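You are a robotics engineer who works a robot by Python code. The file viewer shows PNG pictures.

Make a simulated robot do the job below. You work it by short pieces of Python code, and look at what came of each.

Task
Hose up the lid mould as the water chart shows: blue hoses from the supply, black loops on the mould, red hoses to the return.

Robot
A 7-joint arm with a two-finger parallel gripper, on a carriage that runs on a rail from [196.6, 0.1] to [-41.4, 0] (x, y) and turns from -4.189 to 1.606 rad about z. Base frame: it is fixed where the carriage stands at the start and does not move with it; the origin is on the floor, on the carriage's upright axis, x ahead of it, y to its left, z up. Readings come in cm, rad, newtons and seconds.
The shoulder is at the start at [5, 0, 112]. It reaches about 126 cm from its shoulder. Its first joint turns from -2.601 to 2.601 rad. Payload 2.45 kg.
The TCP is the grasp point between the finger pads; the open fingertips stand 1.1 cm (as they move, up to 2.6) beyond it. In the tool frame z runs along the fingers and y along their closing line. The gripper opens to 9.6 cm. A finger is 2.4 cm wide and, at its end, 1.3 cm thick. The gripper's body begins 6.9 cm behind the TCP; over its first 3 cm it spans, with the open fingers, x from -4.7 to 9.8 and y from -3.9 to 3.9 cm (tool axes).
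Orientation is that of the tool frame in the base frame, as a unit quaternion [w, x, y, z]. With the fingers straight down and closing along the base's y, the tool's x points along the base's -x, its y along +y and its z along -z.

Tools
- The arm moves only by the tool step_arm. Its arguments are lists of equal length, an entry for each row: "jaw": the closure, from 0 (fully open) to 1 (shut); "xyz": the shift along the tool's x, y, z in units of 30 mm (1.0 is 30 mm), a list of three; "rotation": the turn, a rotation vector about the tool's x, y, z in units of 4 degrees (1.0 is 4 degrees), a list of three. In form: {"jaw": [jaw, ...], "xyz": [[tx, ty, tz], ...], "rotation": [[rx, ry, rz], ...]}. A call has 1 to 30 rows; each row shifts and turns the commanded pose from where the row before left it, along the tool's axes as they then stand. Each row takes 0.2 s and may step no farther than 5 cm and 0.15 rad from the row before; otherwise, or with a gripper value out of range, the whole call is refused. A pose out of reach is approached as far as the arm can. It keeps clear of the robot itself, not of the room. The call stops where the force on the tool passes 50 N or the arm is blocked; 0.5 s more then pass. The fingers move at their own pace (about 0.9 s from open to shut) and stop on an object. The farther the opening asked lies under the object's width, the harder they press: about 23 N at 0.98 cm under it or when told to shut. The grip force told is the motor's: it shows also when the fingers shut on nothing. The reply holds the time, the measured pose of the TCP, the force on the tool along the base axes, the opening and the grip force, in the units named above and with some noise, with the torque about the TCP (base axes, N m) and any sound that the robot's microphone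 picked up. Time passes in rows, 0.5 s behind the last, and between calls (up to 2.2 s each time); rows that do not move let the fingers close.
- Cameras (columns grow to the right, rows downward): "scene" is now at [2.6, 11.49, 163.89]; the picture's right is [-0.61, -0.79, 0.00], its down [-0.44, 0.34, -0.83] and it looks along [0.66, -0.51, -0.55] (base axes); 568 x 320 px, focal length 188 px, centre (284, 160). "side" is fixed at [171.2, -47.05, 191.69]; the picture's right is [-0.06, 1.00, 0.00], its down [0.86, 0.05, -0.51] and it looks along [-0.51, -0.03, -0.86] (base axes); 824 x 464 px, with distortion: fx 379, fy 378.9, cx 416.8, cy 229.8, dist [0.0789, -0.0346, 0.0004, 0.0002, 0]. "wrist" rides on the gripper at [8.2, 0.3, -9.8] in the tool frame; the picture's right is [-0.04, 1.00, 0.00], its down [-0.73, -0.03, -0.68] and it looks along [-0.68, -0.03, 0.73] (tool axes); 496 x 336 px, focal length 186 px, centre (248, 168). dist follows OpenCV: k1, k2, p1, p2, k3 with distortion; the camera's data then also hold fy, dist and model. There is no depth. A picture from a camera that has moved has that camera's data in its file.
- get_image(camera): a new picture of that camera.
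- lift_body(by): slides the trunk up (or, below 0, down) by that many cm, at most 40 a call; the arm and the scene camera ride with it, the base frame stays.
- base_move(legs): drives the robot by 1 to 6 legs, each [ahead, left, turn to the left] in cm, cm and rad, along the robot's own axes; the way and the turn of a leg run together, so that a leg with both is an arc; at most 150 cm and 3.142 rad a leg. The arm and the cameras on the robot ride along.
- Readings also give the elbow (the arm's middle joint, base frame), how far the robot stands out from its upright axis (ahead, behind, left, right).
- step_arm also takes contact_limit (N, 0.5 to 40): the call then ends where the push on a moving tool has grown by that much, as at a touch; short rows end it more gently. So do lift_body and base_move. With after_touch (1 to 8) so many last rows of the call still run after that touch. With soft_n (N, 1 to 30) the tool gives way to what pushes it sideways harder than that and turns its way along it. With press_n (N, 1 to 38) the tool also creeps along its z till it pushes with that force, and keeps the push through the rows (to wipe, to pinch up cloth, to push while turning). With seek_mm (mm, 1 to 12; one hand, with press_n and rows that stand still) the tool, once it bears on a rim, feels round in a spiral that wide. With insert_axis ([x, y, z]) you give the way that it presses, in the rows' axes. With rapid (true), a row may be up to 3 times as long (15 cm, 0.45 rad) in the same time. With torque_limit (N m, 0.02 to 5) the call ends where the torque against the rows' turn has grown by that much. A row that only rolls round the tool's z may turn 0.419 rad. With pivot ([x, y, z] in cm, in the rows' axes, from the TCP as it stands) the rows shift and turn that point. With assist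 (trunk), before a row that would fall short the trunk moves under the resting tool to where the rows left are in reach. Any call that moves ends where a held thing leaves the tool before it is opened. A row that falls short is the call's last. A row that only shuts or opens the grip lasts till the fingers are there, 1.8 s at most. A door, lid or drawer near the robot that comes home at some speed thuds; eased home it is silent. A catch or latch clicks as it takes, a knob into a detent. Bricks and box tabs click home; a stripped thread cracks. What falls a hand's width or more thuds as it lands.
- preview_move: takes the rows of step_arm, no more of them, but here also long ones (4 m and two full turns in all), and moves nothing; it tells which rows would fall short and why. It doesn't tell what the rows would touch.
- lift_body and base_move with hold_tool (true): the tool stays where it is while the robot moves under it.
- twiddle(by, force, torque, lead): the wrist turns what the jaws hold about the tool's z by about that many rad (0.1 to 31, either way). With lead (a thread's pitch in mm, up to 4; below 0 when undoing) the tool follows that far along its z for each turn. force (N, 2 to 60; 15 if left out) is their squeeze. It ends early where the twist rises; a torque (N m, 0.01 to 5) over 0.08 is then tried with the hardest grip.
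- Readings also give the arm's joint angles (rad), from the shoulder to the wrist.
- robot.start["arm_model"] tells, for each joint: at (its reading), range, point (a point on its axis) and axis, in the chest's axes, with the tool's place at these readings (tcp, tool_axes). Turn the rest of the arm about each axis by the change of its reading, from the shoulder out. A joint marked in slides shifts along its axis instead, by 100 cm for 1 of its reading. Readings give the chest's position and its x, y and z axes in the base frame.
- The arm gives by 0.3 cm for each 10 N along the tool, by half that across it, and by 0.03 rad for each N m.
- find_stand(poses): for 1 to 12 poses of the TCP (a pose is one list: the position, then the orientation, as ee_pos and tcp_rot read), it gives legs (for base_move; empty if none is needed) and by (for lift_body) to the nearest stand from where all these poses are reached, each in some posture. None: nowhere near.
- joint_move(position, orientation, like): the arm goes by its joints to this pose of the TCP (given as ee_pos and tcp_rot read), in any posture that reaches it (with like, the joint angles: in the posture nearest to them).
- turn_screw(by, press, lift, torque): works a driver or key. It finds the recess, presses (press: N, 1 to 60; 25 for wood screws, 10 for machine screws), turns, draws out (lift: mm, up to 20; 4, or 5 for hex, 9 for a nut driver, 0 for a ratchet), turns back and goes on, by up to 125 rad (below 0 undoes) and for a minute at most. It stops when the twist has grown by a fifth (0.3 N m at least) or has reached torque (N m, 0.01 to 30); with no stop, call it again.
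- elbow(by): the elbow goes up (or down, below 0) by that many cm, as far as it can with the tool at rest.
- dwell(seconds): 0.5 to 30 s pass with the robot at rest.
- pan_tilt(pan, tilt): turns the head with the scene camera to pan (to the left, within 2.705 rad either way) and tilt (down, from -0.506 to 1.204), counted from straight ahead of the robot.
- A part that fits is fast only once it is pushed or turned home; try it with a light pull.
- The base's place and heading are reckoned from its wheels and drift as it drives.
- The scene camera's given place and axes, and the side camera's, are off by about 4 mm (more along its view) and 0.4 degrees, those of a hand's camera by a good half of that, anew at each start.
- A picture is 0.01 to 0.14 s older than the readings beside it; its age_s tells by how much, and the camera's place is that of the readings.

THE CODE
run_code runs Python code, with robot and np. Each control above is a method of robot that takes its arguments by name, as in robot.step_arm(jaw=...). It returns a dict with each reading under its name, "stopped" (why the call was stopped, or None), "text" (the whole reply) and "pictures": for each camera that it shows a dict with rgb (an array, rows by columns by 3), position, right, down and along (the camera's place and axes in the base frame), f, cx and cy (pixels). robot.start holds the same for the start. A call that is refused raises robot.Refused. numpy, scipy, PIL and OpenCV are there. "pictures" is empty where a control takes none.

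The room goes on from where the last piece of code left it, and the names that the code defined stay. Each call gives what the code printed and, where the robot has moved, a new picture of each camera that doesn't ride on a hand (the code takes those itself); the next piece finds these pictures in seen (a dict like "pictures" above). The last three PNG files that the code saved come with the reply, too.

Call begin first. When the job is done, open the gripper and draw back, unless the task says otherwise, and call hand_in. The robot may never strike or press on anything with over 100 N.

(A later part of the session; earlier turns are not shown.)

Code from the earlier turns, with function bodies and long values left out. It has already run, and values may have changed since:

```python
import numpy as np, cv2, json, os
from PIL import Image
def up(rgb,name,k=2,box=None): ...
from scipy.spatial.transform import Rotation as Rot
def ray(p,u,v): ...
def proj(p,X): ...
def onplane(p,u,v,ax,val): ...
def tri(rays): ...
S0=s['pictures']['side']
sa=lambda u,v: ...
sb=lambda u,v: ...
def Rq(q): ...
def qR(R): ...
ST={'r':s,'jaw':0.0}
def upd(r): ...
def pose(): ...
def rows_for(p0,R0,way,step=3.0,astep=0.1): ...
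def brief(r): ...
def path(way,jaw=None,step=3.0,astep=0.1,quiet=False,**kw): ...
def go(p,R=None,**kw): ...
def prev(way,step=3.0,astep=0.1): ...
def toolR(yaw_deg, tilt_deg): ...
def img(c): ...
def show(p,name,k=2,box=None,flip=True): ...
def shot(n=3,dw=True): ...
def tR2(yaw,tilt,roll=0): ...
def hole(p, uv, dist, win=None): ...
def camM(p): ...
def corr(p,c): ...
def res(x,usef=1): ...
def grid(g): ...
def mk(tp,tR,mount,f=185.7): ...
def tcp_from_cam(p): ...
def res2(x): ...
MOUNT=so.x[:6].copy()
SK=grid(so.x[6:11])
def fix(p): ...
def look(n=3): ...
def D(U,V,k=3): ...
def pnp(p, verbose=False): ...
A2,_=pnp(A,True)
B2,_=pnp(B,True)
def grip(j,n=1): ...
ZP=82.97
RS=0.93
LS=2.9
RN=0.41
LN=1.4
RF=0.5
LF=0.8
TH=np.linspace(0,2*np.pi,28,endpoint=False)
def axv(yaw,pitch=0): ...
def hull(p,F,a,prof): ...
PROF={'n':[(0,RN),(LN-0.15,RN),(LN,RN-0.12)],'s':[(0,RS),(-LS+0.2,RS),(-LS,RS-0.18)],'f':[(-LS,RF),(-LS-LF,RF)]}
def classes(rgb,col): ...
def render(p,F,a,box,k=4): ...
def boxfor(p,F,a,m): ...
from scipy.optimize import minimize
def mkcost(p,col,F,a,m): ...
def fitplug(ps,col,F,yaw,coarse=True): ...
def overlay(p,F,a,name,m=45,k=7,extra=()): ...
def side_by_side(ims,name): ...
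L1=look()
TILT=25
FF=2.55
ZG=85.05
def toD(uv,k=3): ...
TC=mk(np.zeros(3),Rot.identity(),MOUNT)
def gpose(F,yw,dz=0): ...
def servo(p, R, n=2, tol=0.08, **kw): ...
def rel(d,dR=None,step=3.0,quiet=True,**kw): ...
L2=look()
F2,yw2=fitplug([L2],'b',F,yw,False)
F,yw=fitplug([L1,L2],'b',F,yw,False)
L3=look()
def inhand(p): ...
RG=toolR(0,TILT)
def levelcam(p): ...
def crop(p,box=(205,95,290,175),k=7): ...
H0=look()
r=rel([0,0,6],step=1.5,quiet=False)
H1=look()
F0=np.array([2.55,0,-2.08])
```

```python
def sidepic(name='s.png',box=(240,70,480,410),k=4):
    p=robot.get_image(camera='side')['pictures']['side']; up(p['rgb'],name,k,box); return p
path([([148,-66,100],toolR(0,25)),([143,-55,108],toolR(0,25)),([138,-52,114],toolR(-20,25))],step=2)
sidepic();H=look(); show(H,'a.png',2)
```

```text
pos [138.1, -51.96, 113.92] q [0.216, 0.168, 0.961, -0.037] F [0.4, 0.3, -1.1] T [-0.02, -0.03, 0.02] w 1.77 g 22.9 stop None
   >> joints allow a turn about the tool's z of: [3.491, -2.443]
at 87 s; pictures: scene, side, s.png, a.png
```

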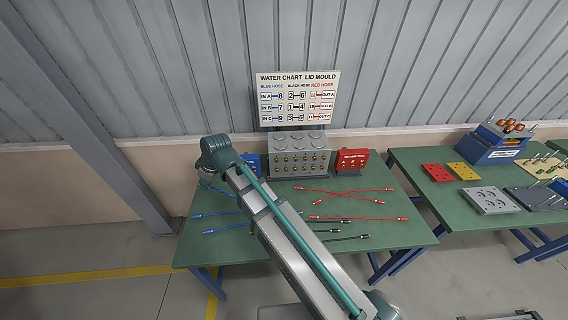

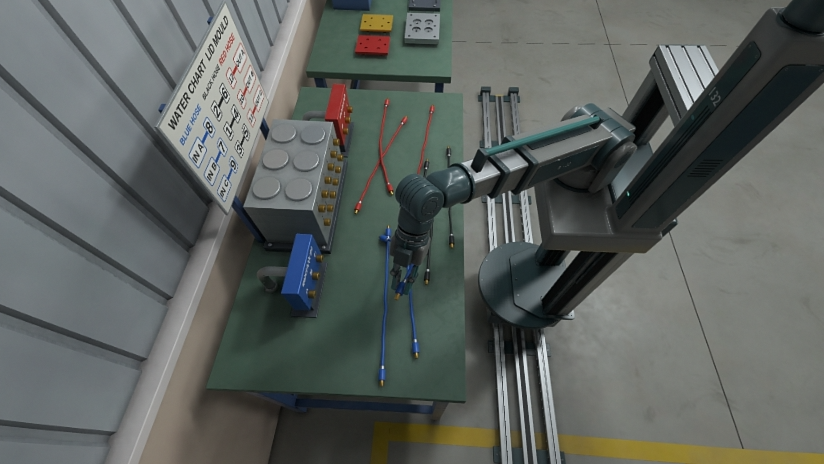

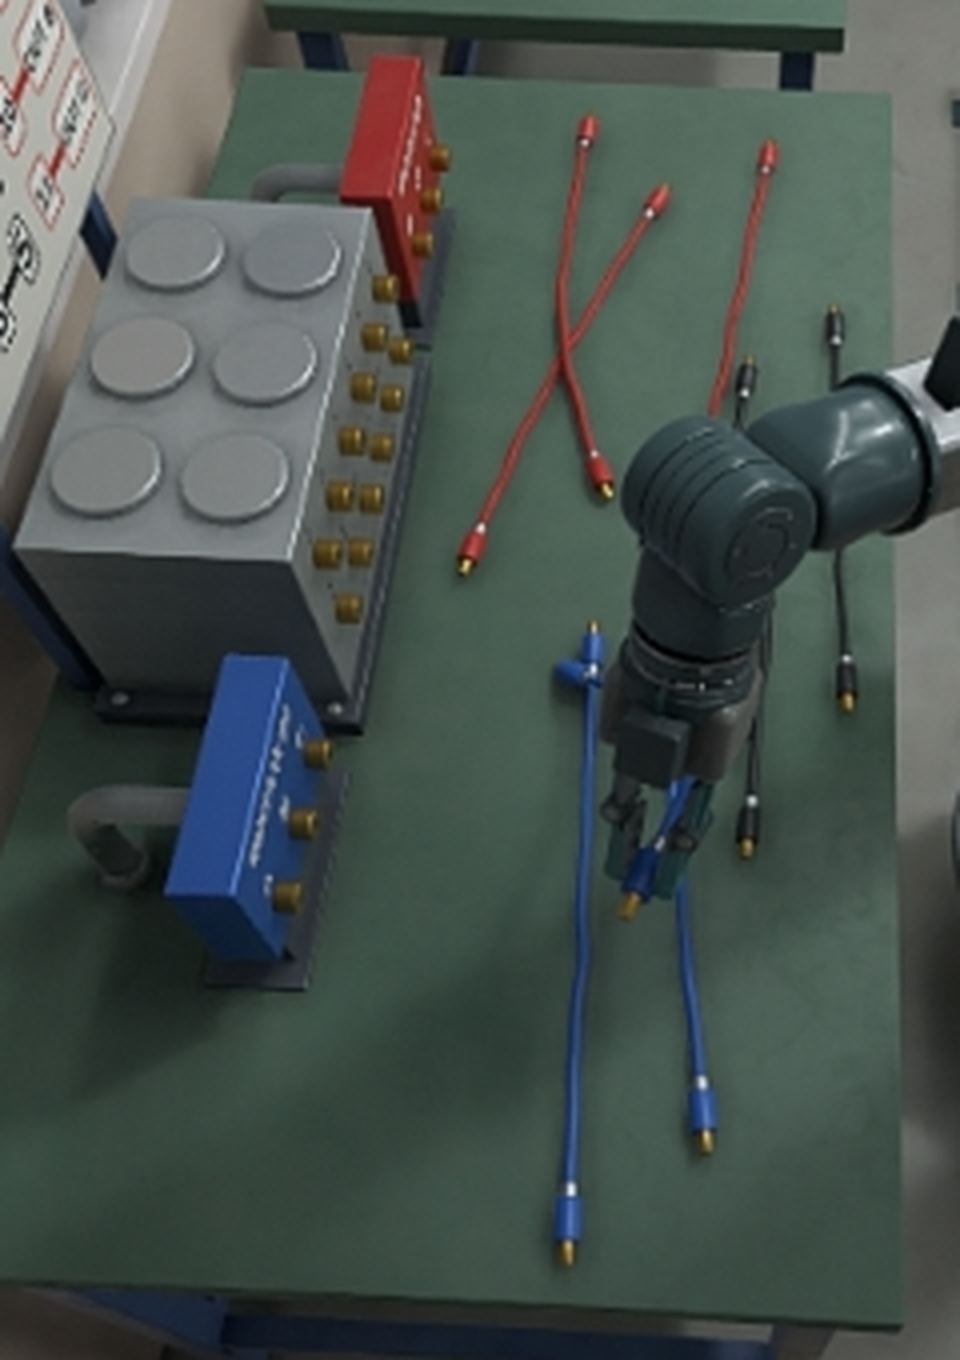

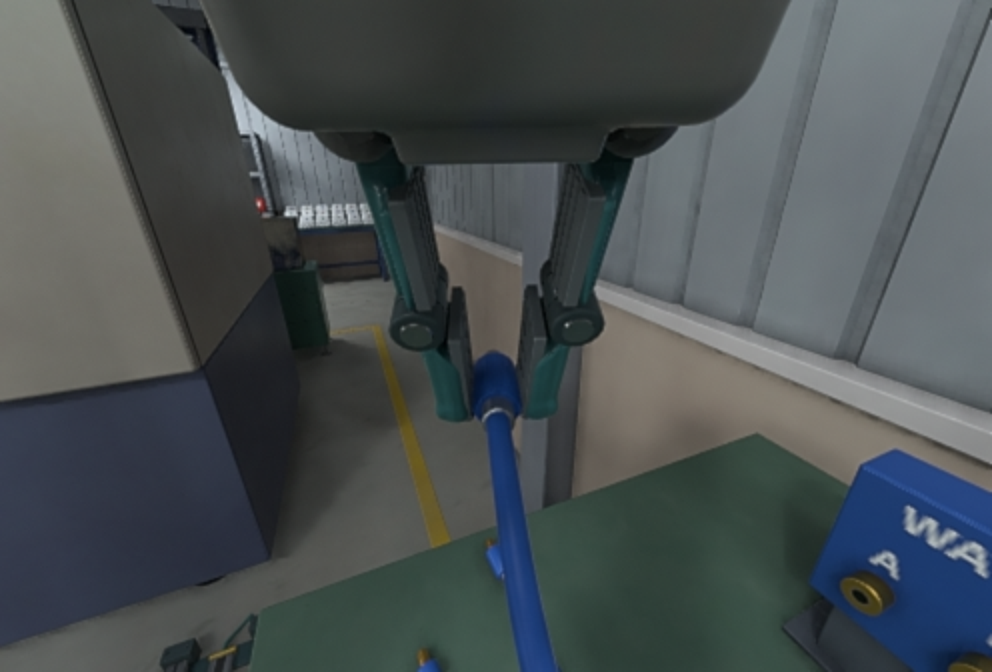

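```python
path([([138,-65,110],toolR(-20,25)),([138,-68,97],toolR(-30,25))],step=2)
sidepic('s1.png',k=3)
path([([136,-70,95],toolR(-60,25)),([134.15,-71.5,94.1],toolR(-90,25))],step=2,astep=0.07)
sidepic('s2.png',k=3);H=look(); show(H,'a.png',2); brief(ST['r'])
```

```text
pos [137.91, -68.14, 97.03] q [0.208, 0.254, 0.943, -0.057] F [0.6, 0.0, -0.6] T [-0.05, -0.02, 0.02] w 1.77 g 22.7 stop None
   >> joints allow a turn about the tool's z of: [3.491, -2.443]
pos [134.15, -71.48, 94.04] q [0.153, 0.69, 0.691, -0.155] F [0.4, -0.4, -0.3] T [-0.05, 0.01, 0.03] w 1.77 g 22.5 stop None
   >> joints allow a turn about the tool's z of: [2.269, -3.665]
pos [134.16, -71.47, 94.04] q [0.153, 0.69, 0.691, -0.155] F [-0.3, 0.2, -0.7] T [-0.02, 0.01, 0.07] w 1.77 g 23.0 stop None
   >> mean force: [-0.1, -0.23, -0.4]
at 95 s; pictures: scene, side, s1.png, s2.png, a.png
```

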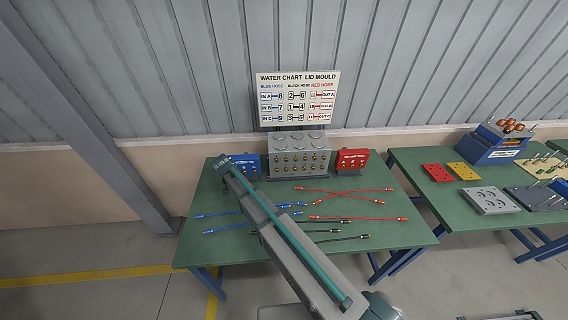

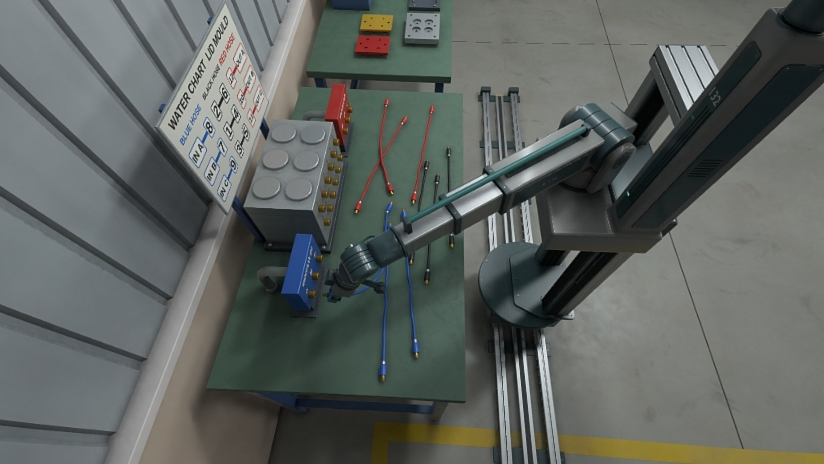

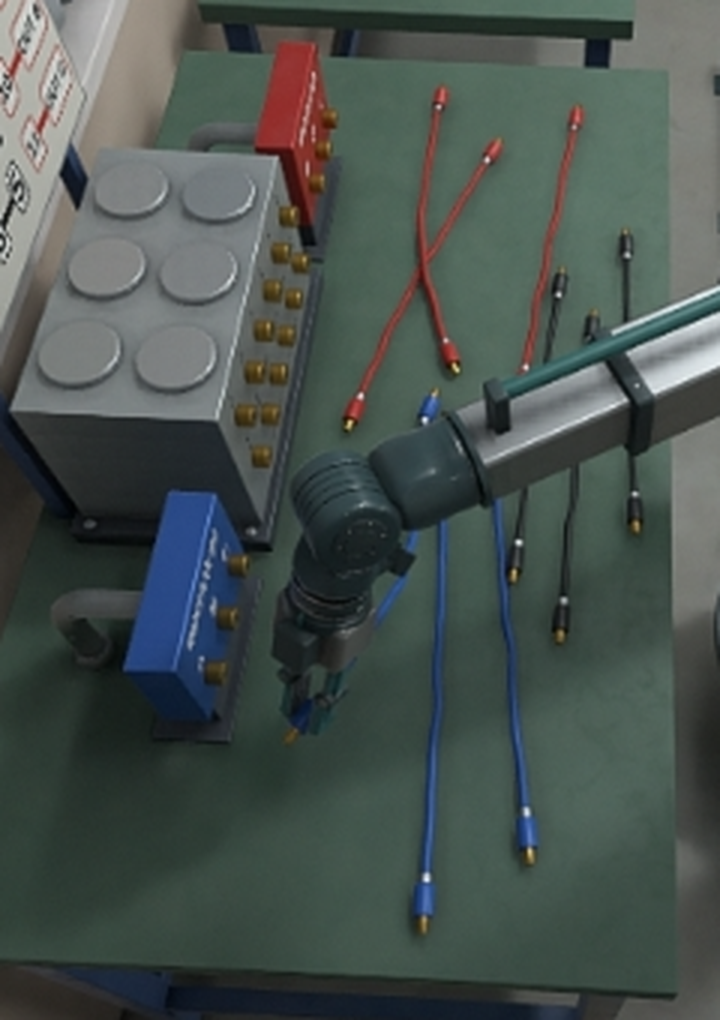

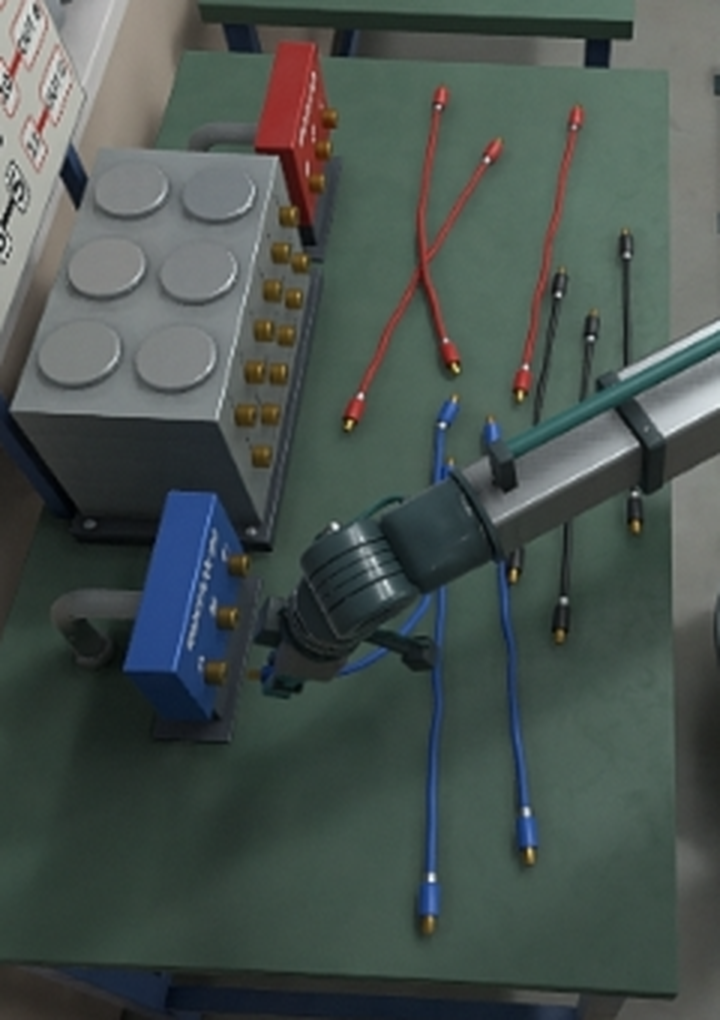

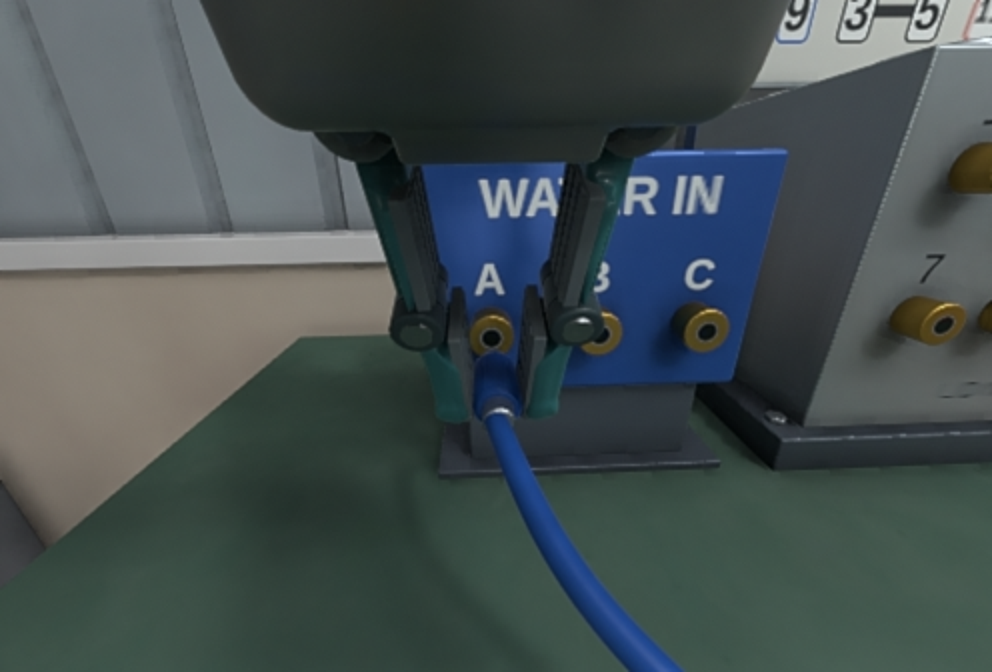

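```python
def fithand(p,col,F0,wpitch=1.0):
    # sleeve pose in the level hand frame; forward place kept, sideways / height free
    q=levelcam(p); c=mkcost(q,col,F0,axv(0),6)
    def f(x): return c(F0+[0,x[0],x[1]],axv(x[2]*20,0))
    x=np.zeros(3)
    for st in(0.1,0.04):
        x=minimize(f,x,method='Nelder-Mead',options=dict(initial_simplex=np.vstack([x,x+np.eye(3)*st]),xatol=0.003,fatol=0.02)).x
    return F0+[0,x[0],x[1]],x[2]*20
for h in (H0,H1,H): print(fithand(h,'b',np.array([2.55,0,-2.08])))
FH=np.array([2.55,0.0,-2.12])
def state(n,FH,verbose=True):
    p,ob=pnp(look(),verbose)
    Rl=p['tR']*RG.inv()
    Fw=p['tp']+Rl.apply(FH); a=Rl.apply([1,0,0]); tip=Fw+a*LN
    if verbose: print('tip-socket',tip-SK[n],'axis',np.degrees([a[0],a[2]]))
    return p,Fw,a,tip,Rl
p,Fw,a,tip,Rl=state('IA',FH)
d=SK['IA']+[0,0.8,0]-tip
rel(d,toolR(-90,TILT)*p['tR'].inv(),step=0.5)
p,Fw,a,tip,Rl=state('IA',FH)
overlay(p,Fw,a,'a.png',30,9,extra=[SK['IA']])
```

```text
(array([ 2.55,  0.04, -2.16]), np.float64(1.2169256507868538))
(array([ 2.55,  0.01, -2.17]), np.float64(0.5773720102294126))
(array([ 2.55, -0.14, -2.13]), np.float64(-0.9780191242741998))
pnp ['7', 'IC'] [ 0.    0.1  -0.04] [0.03 0.   0.  ] rms 0.055719307386599755
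tip-socket [ 0.01  2.02 -0.05] axis [-0.01  0.11]
pnp ['IB', 'IC'] [ 0.04 -0.05 -0.02] [-0.01  0.    0.  ] rms 0.03980044038548174
tip-socket [-0.01  0.72 -0.04] axis [-0.16  0.11]
at 98 s; pictures: scene, side, a.png
```

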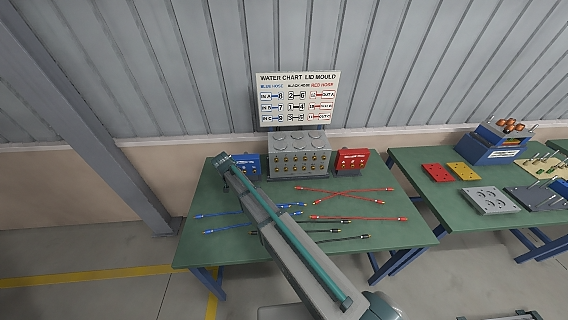

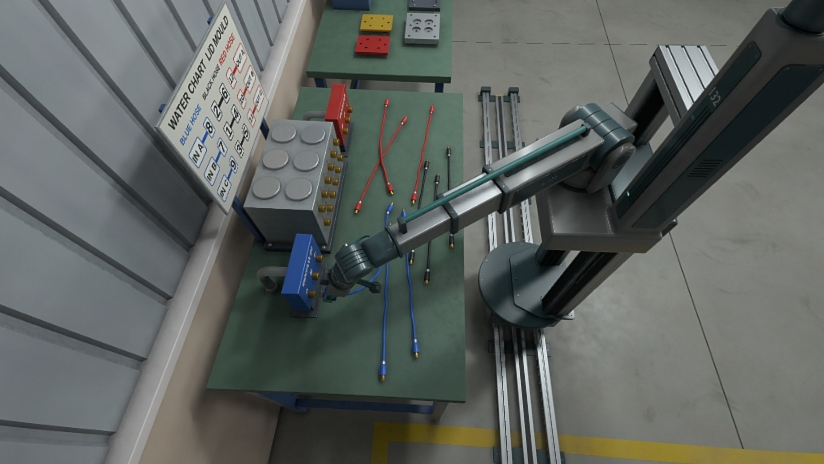

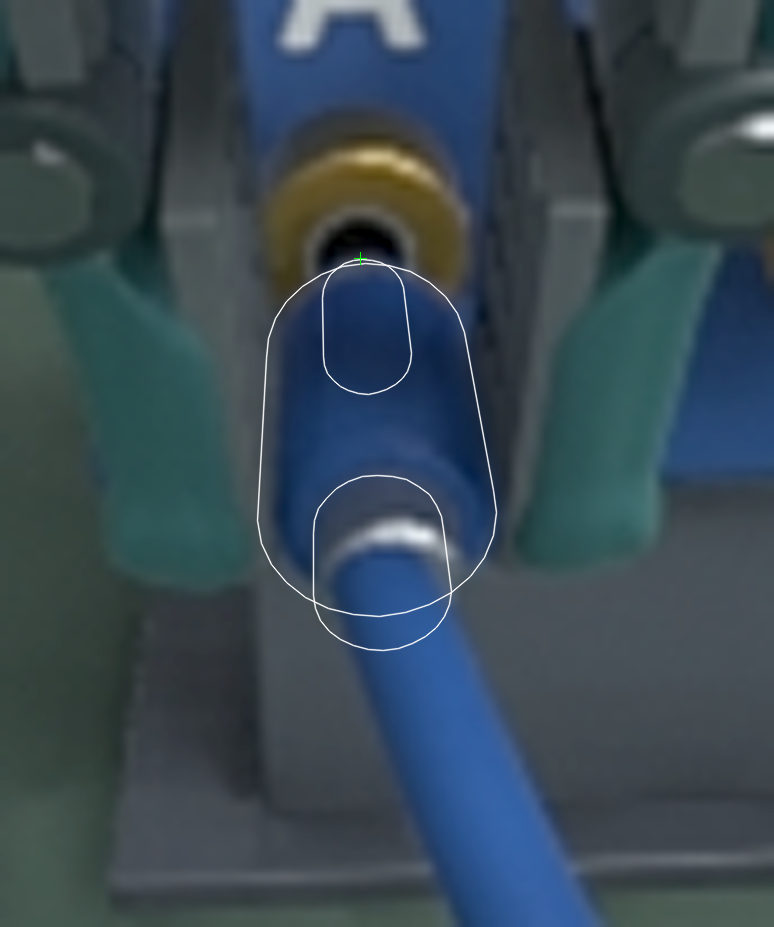

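```python
def mf():
    r=upd(robot.dwell(seconds=0.5)); 
    for l in r['text'].split('\n'):
        if l.startswith('mean force'): return np.array(json.loads(l.split(':')[1]))
r=rel([0,-2.1,0],step=0.15,contact_limit=6,quiet=False)
print(mf())
p,Fw,a,tip,Rl=state('IA',FH)
overlay(p,Fw,a,'a.png',30,9,extra=[SK['IA']])
```

```text
pos [134.09, -74.16, 94.16] q [0.152, 0.69, 0.691, -0.154] F [0.7, -2.4, 0.6] T [-0.11, -0.01, 0.08] w 1.77 g 22.1 stop stopped in row 13: the force on the tool changed by as much as was asked; the commanded pose now lies on the row's line, as far along as the tool got
   >> joints allow a turn about the tool's z of: [2.269, -3.491] | stopped in row 13: the force on the tool changed by as much as was asked; the commanded pose now lies on the row's line, as far along as the tool got
[ 0.45 -3.23 -0.15]
pnp ['IB', 'IC'] [ 0.04 -0.04  0.05] [-0. -0. -0.] rms 0.015103156322934807
tip-socket [-0.   -0.8  -0.01] axis [ 0.03 -0.07]
at 103 s; pictures: scene, side, a.png
```

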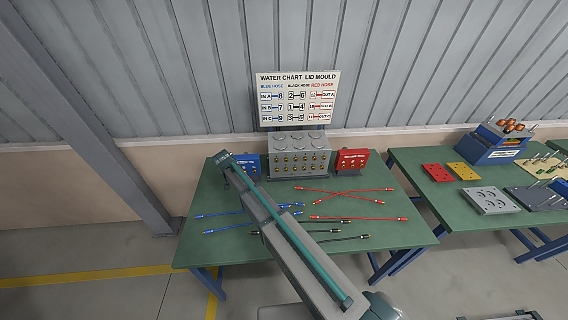

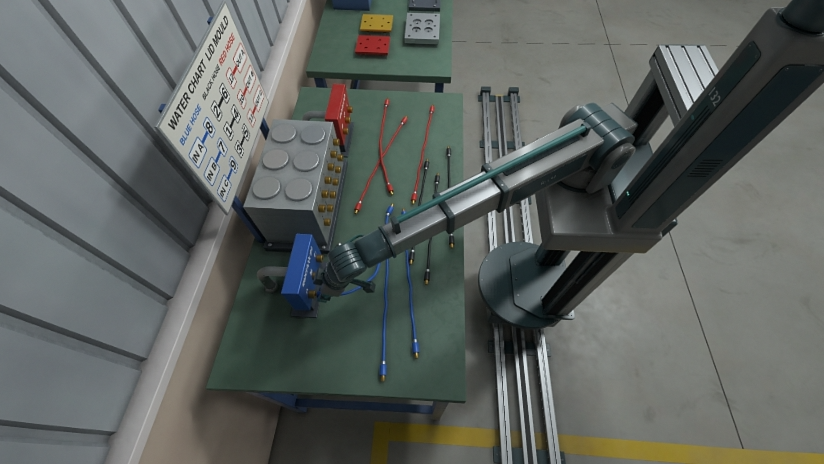

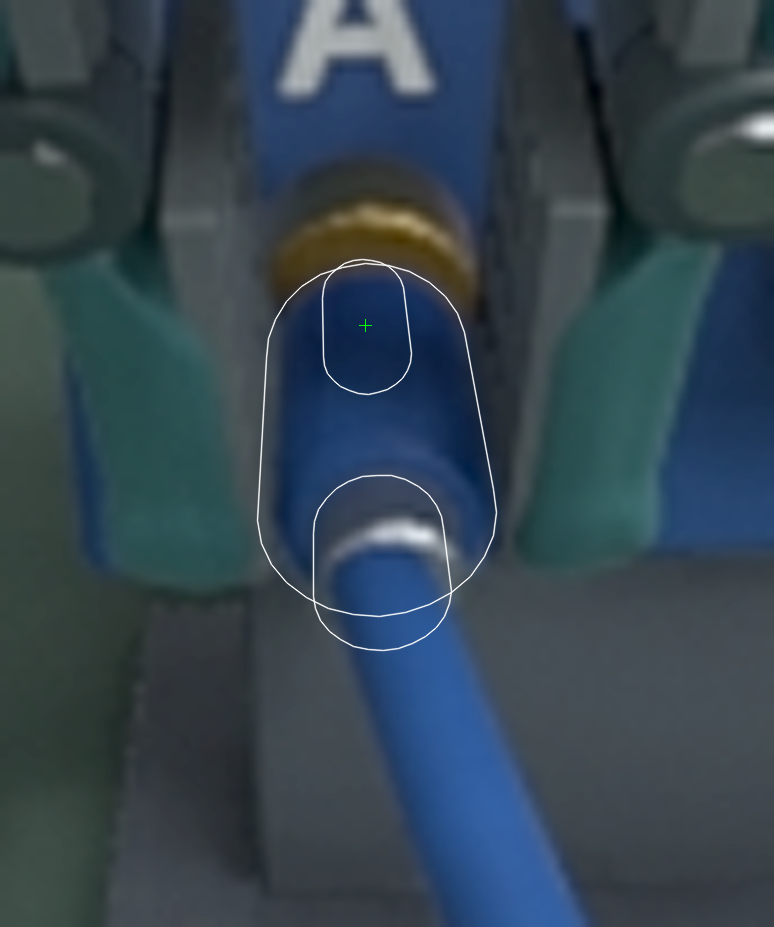

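```python
def extra(r):
    known=('clock','ee_pos','tcp_rot','contact_force','torque','gripper_width','grasp_force','joint angles','elbow','trunk','robot x','stands','chest','head','joints allow')
    return ' | '.join(l for l in r['text'].split('\n') if not l.startswith(known))
for i in range(12):
    r=rel([0,-0.12,0],step=0.06); e=extra(r); f=mf()
    p,Fw,a,tip,Rl=state('IA',FH,False)
    print(i,f,tip-SK['IA'],e,extra(ST['r']))
    if f[1]>18: break
overlay(p,Fw,a,'a.png',30,9,extra=[SK['IA']])
```

```text
0 [ 0.08 -2.71  0.08] [-0.   -0.8  -0.01]  mean force: [-0.03, -2.71, 0.63]
1 [ 0.25  2.36 -0.2 ] [ 0.02 -0.76  0.01]  mean force: [0.22, 2.6, -0.24]
2 [ 0.18  4.62 -0.85] [ 0.01 -0.79 -0.02]  mean force: [0.48, 4.61, -0.19]
3 [ 0.52  5.91 -0.77] [-0.   -0.86 -0.02]  mean force: [0.54, 6.03, -0.53]
4 [ 0.74  8.2  -0.96] [ 0.01 -0.9  -0.  ]  mean force: [0.59, 8.49, -0.76]
5 [ 1.02 10.53 -1.04] [-0.   -0.98 -0.02]  mean force: [1.12, 10.42, -1.17]
6 [ 1.52 12.83 -1.11] [-0.   -1.02 -0.02]  mean force: [1.08, 12.86, -0.73]
7 [ 1.33 13.13 -1.23] [-0.01 -1.04 -0.03]  mean force: [1.24, 13.46, -1.04]
8 [ 1.7  15.39  0.33] [ 0.02 -1.05 -0.01]  mean force: [1.82, 15.63, 0.6]
9 [ 1.87 12.06  0.43] [ 0.   -1.42 -0.03] heard: snap mean force: [1.68, 11.58, 0.58]
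10 [ 1.68 13.75  0.91] [ 0.01 -1.47 -0.02]  mean force: [1.62, 13.23, 0.55]
11 [ 1.81 16.22  0.22] [ 0.01 -1.49 -0.03]  mean force: [2.06, 15.73, 0.52]
at 124 s; pictures: scene, side, a.png
```

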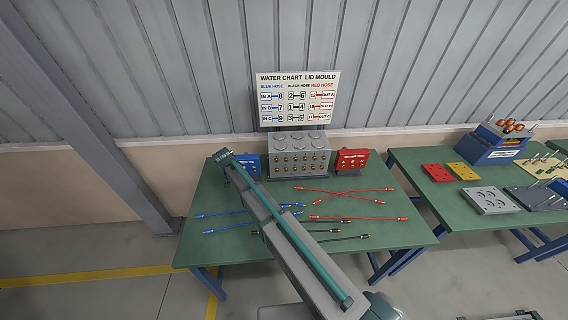

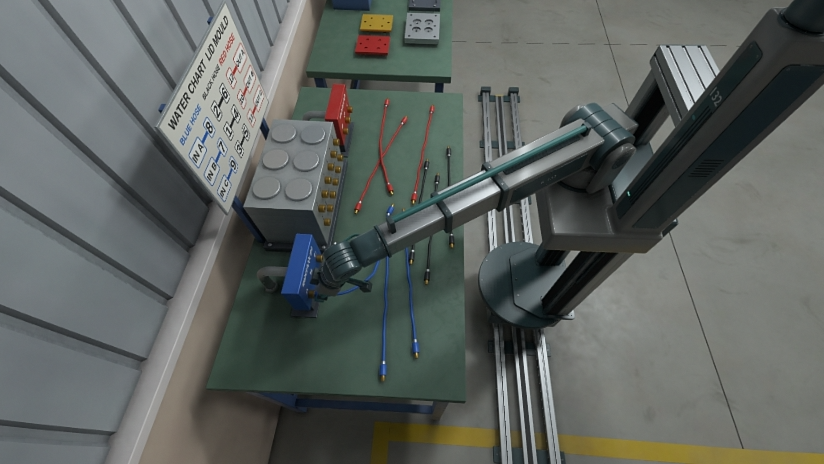

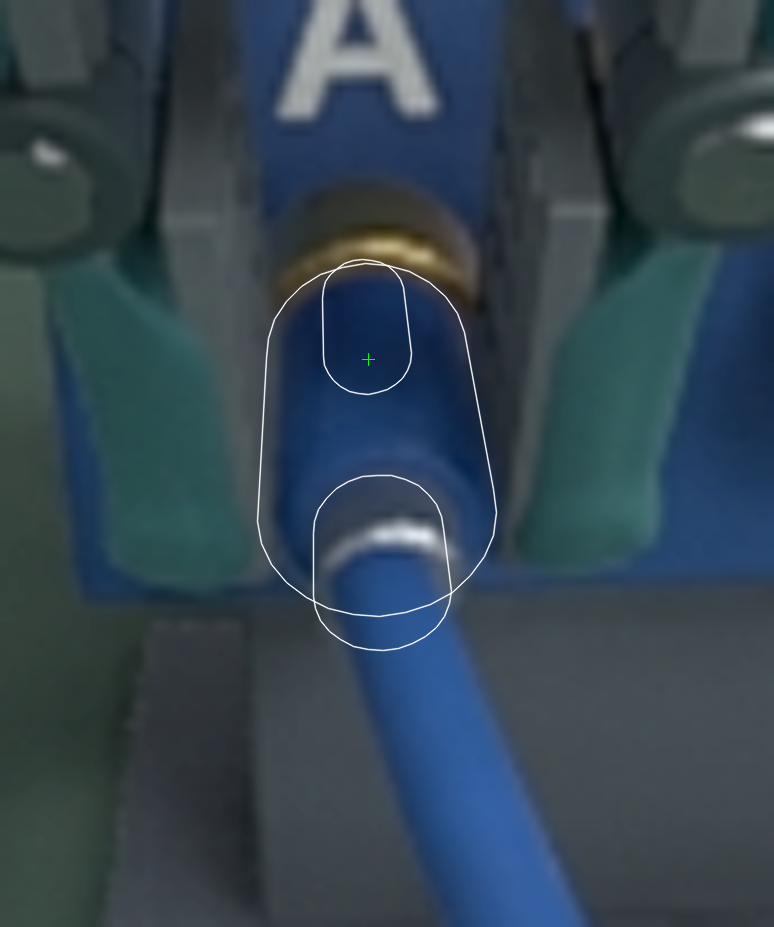

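```python
for d in (0.7,0.2,0.2):
    r=rel([0,d,0],step=0.15); e=extra(r); f=mf()
    p,Fw,a,tip,Rl=state('IA',FH,False)
    print(d,f,tip-SK['IA'],e)
```

```text
0.7 [ 2.71  2.87 -0.91] [ 0.01 -1.49 -0.01] 
0.2 [ 2.94 -1.54  0.04] [ 0.01 -1.47 -0.01] 
0.2 [ 2.62 -6.17 -0.07] [ 0.   -1.48 -0.01]
at 129 s; pictures: scene, side
```

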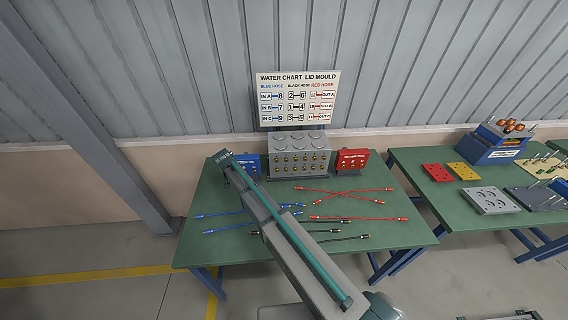

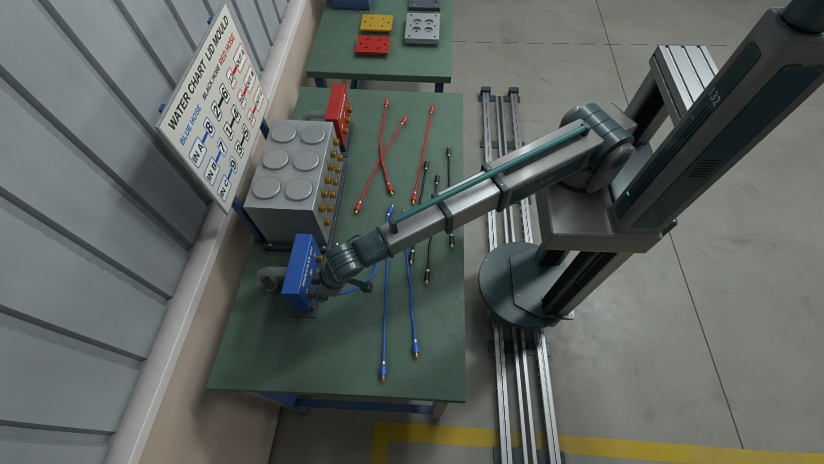

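```python
def release():
    r=grip(0.67); 
    rel([0,2.5,5],step=1.5)
    rel([0,2,5],step=3)
rel([0,-0.25,0],step=0.15)
release()
Z=look(); show(Z,'a.png',2)
def sidexy(U,V,k=4,box=(240,70),z=ZP): return onplane(S0,box[0]+(U+0.5)/k-0.5,box[1]+(V+0.5)/k-0.5,2,z)
tip=sidexy(456,394,3); bk=sidexy(442,425,3); print(tip,bk)
path([([115,-62,104],toolR(-130,10)),([99,-60,98],toolR(-195,0))],jaw=0.55)
L1=look(); show(L1,'b.png',2); sidepic(k=3)
```

```text
[ 95.49 -60.12  82.97] [ 99.89 -61.33  82.97]
pos [99.18, -59.63, 98.08] q [-0.003, 0.991, -0.133, 0.0] F [-0.4, 0.5, -0.4] T [0.0, 0.0, 0.01] w 4.28 g 0.1 stop None
   >> joints allow a turn about the tool's z of: [1.047, -4.887]
at 138 s; pictures: scene, side, a.png, b.png, s.png
```

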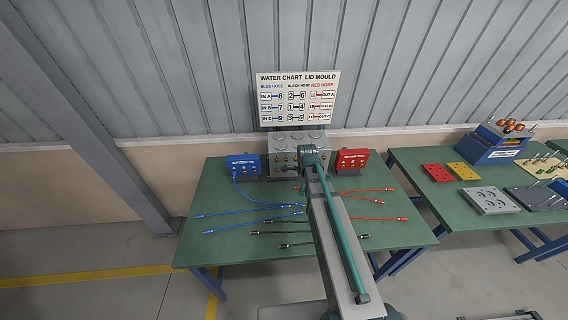

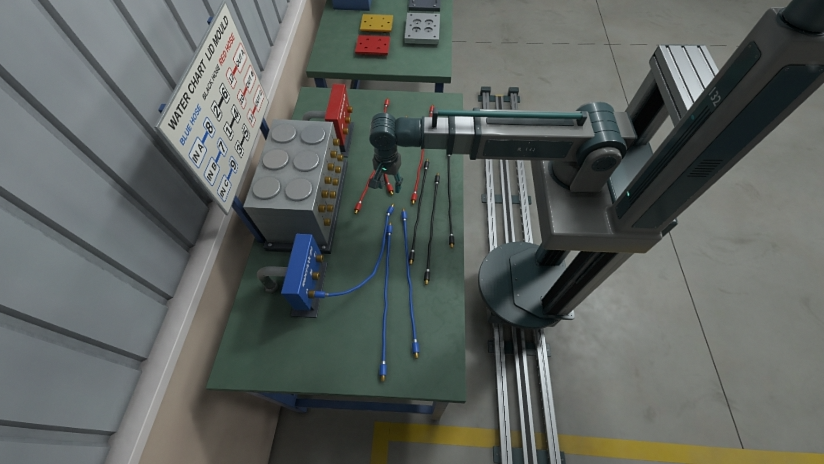

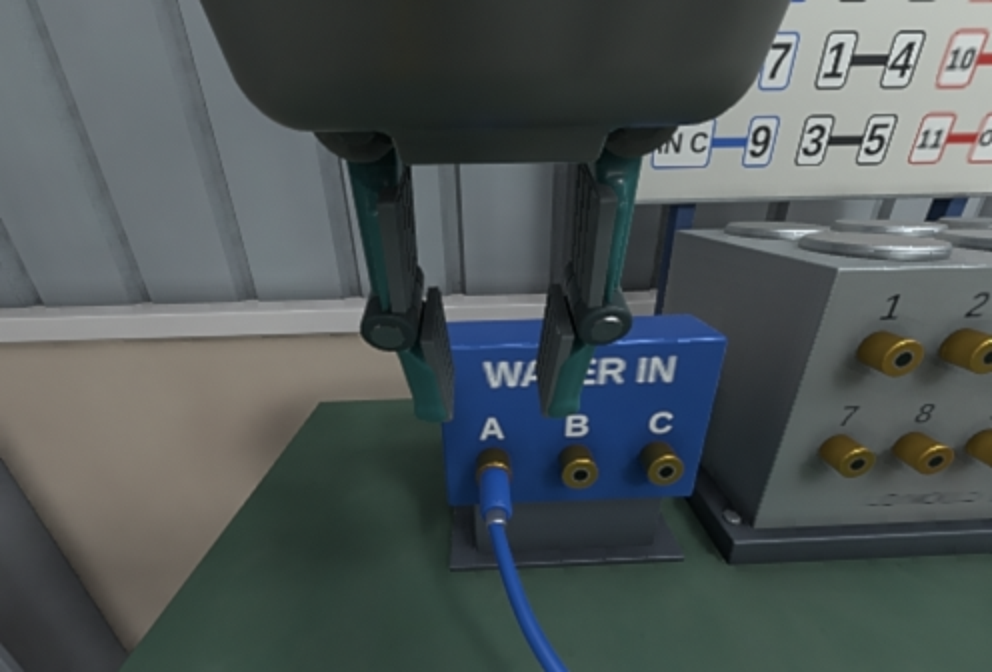

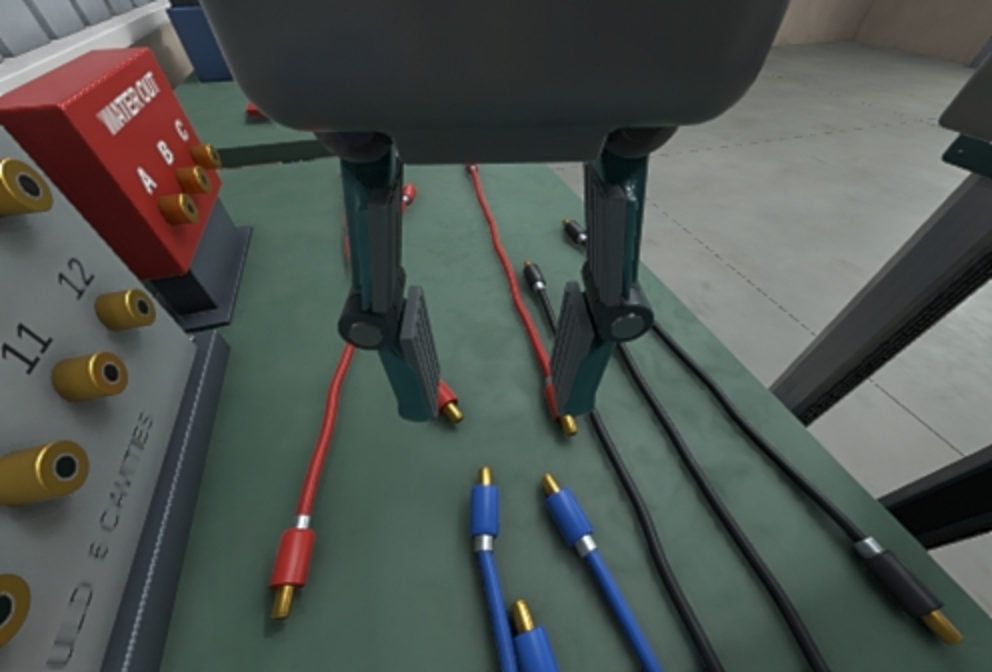

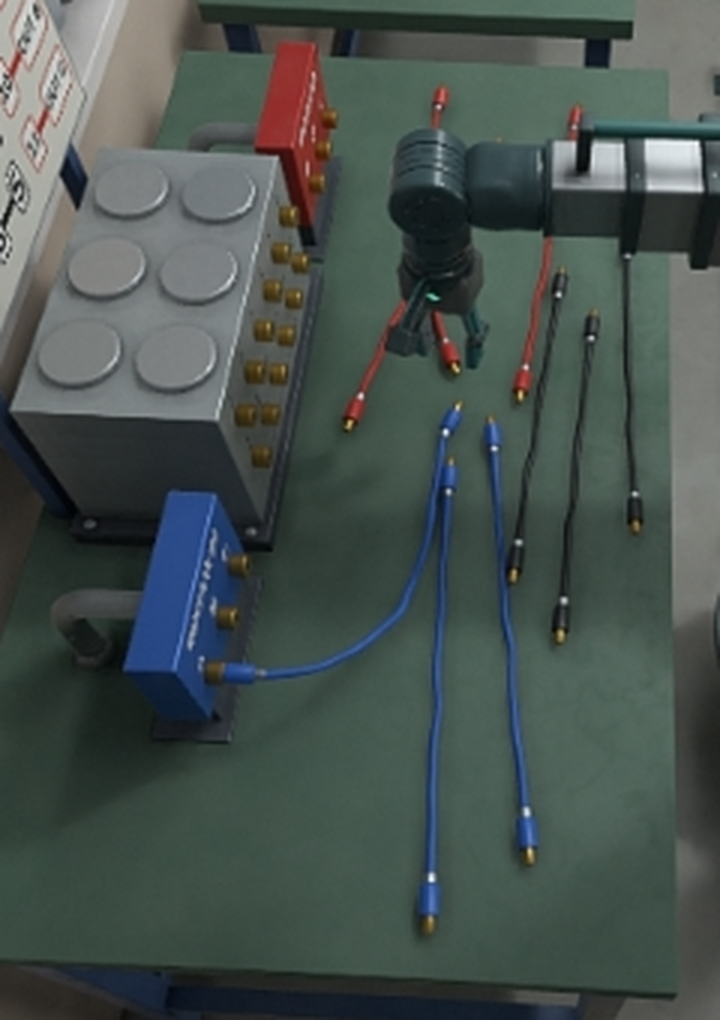

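```python
def wrapyaw(y,ref): return (y-ref+180)%360-180+ref
def guess(p,tipUV,ferUV,k=2):
    t=onplane(p,*D(*tipUV,k),2,ZP); b=onplane(p,*D(*ferUV,k),2,ZP)
    yw=np.degrees(np.arctan2(*(t-b)[[1,0]])); return t-axv(yw)*LN,wrapyaw(yw,-90)
PK={}
def approach(F,yw,col,jaw=0.66,zl=90.5):
    P=np.array(F,float)-0.3*axv(yw); P[2]=zl
    go(P,toolR(yw,0),jaw=0.55,quiet=True)
    L1=look(); F,yw=fitplug([L1],col,F,yw); print('L1',F,yw)
    r=go(*gpose(F,yw,3),step=1.5,astep=0.08,quiet=True)
    L2=look(); print('L2',*fitplug([L2],col,F,yw,False))
    F,yw=fitplug([L1,L2],col,F,yw,False); print('both',F,yw)
    grip(jaw)
    gp,gR=gpose(F,yw,0.05)
    rel(gp+[0,0,1.0]-L2['tp'],gR*L2['tR'].inv(),step=1.0,contact_limit=4)
    L=look(1)
    r=rel(gp-L['tp'],gR*L['tR'].inv(),step=0.4,contact_limit=3)
    L3=look(); Rl=L3['tR']*RG.inv(); FH=Rl.inv().apply(F-L3['tp'])
    F3,y3=fitplug([L3],col,F,yw,False); FH3=Rl.inv().apply(F3-L3['tp'])
    print('at grasp',L3['tp'],'FH',FH,'FH3',FH3,y3,'force',ST['r']['contact_force'],r['stopped'])
    PK.update(F=F,yw=yw,FH=FH,FH3=FH3,col=col,L=[L1,L2,L3],stopped=r['stopped'])
    PK['ims']=[overlay(L,F,axv(yw),None,22,6) for L in (L1,L2,L3)]
    side_by_side(PK['ims'],'a.png')
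    return r['stopped'] is None and abs(FH3[1])<0.3 and abs(FH[0]-FF)<0.3 and abs(FH[2]+2.08)<0.25
def take(h=5):
    r=grip(1.0); print('width',r['gripper_width'],r['grasp_force'])
    H0=look(); r=rel([0,0,h],step=1.5); H1=look()
    FH=PK['FH'].copy(); FH[1]=0
    a,b=fithand(H0,PK['col'],FH),fithand(H1,PK['col'],FH); print('in hand',a,b,'w',ST['r']['gripper_width'])
    PK['H0'],PK['H1']=H0,H1
    FH[2]=np.clip(b[0][2]+0.04,FH[2]-0.2,FH[2]+0.2) if PK['col']!='k' else FH[2]
    PK['FH']=FH; print('FH',FH)
    side_by_side([overlay(levelcam(h),FH,axv(0),None,18,8) for h in(H0,H1)],'b.png')
F,yw=guess(L1,(486,468),(484,543)); print(F,yw)
ok=approach(F,yw,'b'); print(ok)
if ok: take()
```

```text
[ 97.99 -59.84  82.97] -198.04125303321973
L1 [ 97.97 -59.85  82.97] -198.09831629541804
L2 [ 97.97 -59.87  82.97] -198.59066222465998
both [ 97.97 -59.87  82.97] -198.3019833628082
at grasp [100.47 -60.71  85.18] FH [ 2.63 -0.02 -2.24] FH3 [ 2.78 -0.05 -2.24] -198.84953087488017 force [-0.5, 0.6, 0.4] None
True
width 1.8 23.1
in hand (array([ 2.63, -0.1 , -2.22]), np.float64(-1.6708946641686766)) (array([ 2.63, -0.12, -2.19]), np.float64(-1.8500472193749928)) w 1.8
FH [ 2.63  0.   -2.15]
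at 149 s; pictures: scene, side, a.png, b.png
```

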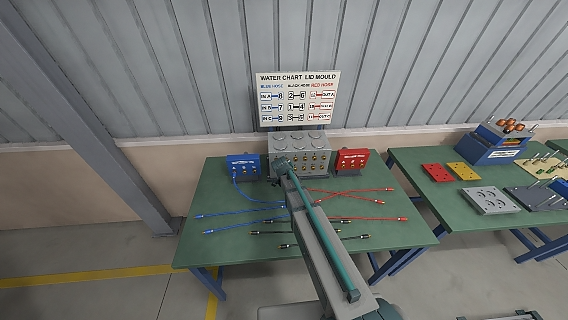

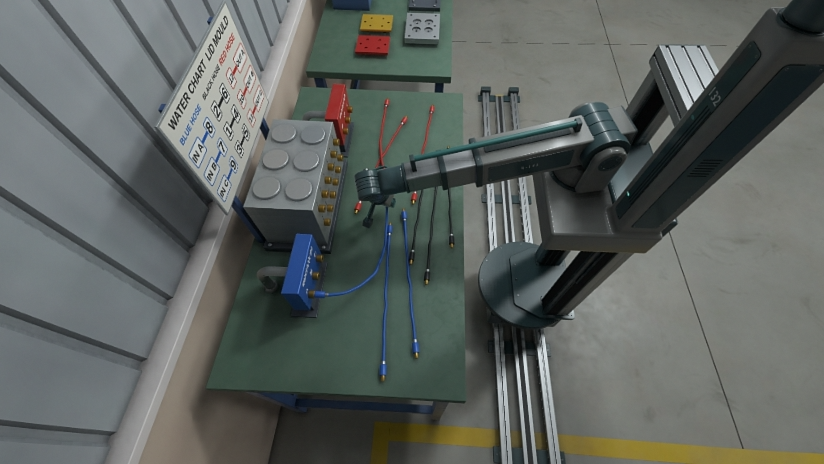

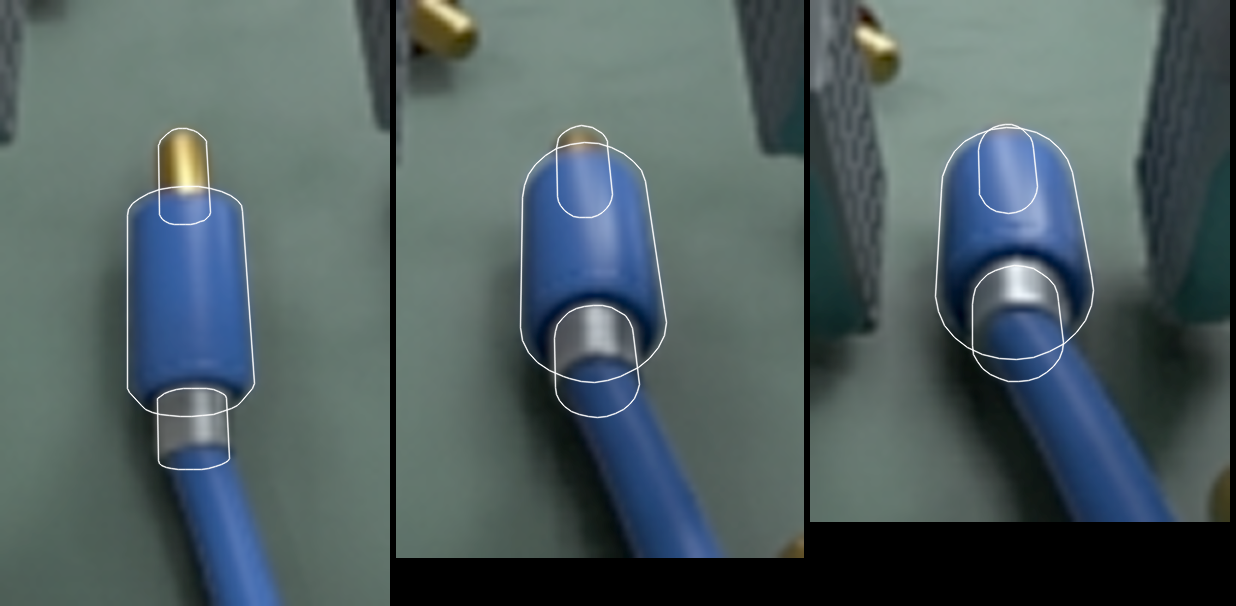

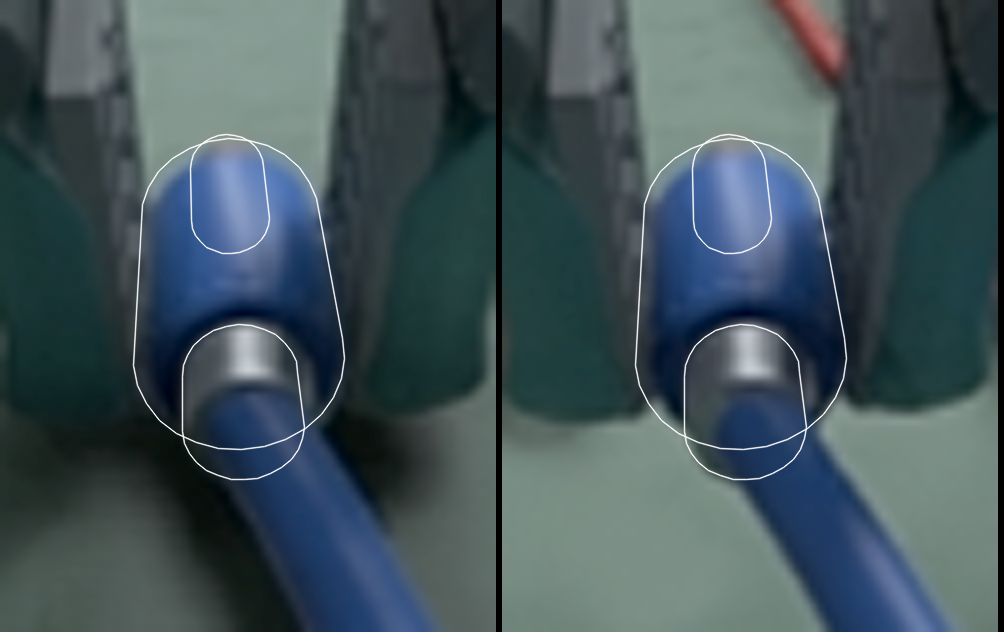

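```python
def pre(n,gap=2.2):
    FH=PK['FH']; return SK[n]+[0,FH[0]+LN+gap,-FH[2]],toolR(-90,TILT)
def align(n,gap=0.7):
    FH=PK['FH']
    for i in range(4):
        p,Fw,a,tip,Rl=state(n,FH,False)
        d=SK[n]+[0,gap,0]-tip; dR=toolR(-90,TILT)*p['tR'].inv()
        if i>0 and abs(d[0])<0.06 and abs(d[2])<0.06 and abs(d[1])<0.25: break
        d=d-(dR.apply(tip-p['tp'])-(tip-p['tp']))
        rel(d,dR,step=0.5,contact_limit=4)
    else: p,Fw,a,tip,Rl=state(n,FH,False)
    print('aligned',n,i,tip-SK[n],np.degrees([a[0],a[2]]))
    PK['gap']=(tip-SK[n])[1]
    side_by_side([overlay(levelcam(PK['H1']),FH,axv(0),None,24,8),overlay(p,Fw,a,None,24,8,extra=[SK[n]])],'c.png')
DONE={}
def insert(n):
    FH=PK['FH']; f0=mf()
    r=rel([0,-(PK['gap']+0.7),0],step=0.15,contact_limit=6); f=mf()
    p,Fw,a,tip,Rl=state(n,FH,False); print('entered',tip-SK[n],f)
    if (tip-SK[n])[1]>-0.45:
        overlay(p,Fw,a,'d.png',24,8,extra=[SK[n]]); print('NOT IN'); return False
    snap=False
    for i in range(14):
        st=0.3 if f[1]<11 else 0.15
        r=rel([0,-st,0],step=0.08); e=extra(r); f=mf(); e+=extra(ST['r']) if 'heard' in ST['r']['text'] else ''
        print('  push',f,e)
        if 'snap' in e or 'click' in e: snap=True
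        if snap and f[1]>10: break
        if f[1]>24: break
    p,Fw,a,tip,Rl=state(n,FH,False); d1=tip-SK[n]; print('snap',snap,'depth',d1)
    overlay(p,Fw,a,'d.png',24,8,extra=[SK[n]])
    if not snap: return False
    for i in range(6):
        rel([0,min(0.7,max(0.1,(f[1]+6.5)/24)),0],step=0.15); f=mf()
        if f[1]<-5.5: break
    p,Fw,a,tip,Rl=state(n,FH,False); d2=tip-SK[n]; print('pull',f,'depth',d2)
    rel([0,-0.25,0],step=0.15)
    ok=f[1]<-5.5 and abs(d2[1]-d1[1])<0.2
    if ok: DONE[n]=PK['col']
    return ok
path([([102.5,-63,95],toolR(-160,25)),([104.5,-68,94.5],toolR(-115,25)),pre('8')],step=2,astep=0.08)
align('8'); sidepic(k=3)
```

```text
pos [105.31, -70.96, 94.36] q [0.154, 0.69, 0.69, -0.154] F [0.3, 0.1, -0.4] T [0.01, 0.01, -0.03] w 1.8 g 22.4 stop None
   >> joints allow a turn about the tool's z of: [2.793, -3.142]
aligned 8 3 [-0.01  0.73 -0.01] [ 0.19 -0.34]
at 159 s; pictures: scene, side, c.png, s.png
```

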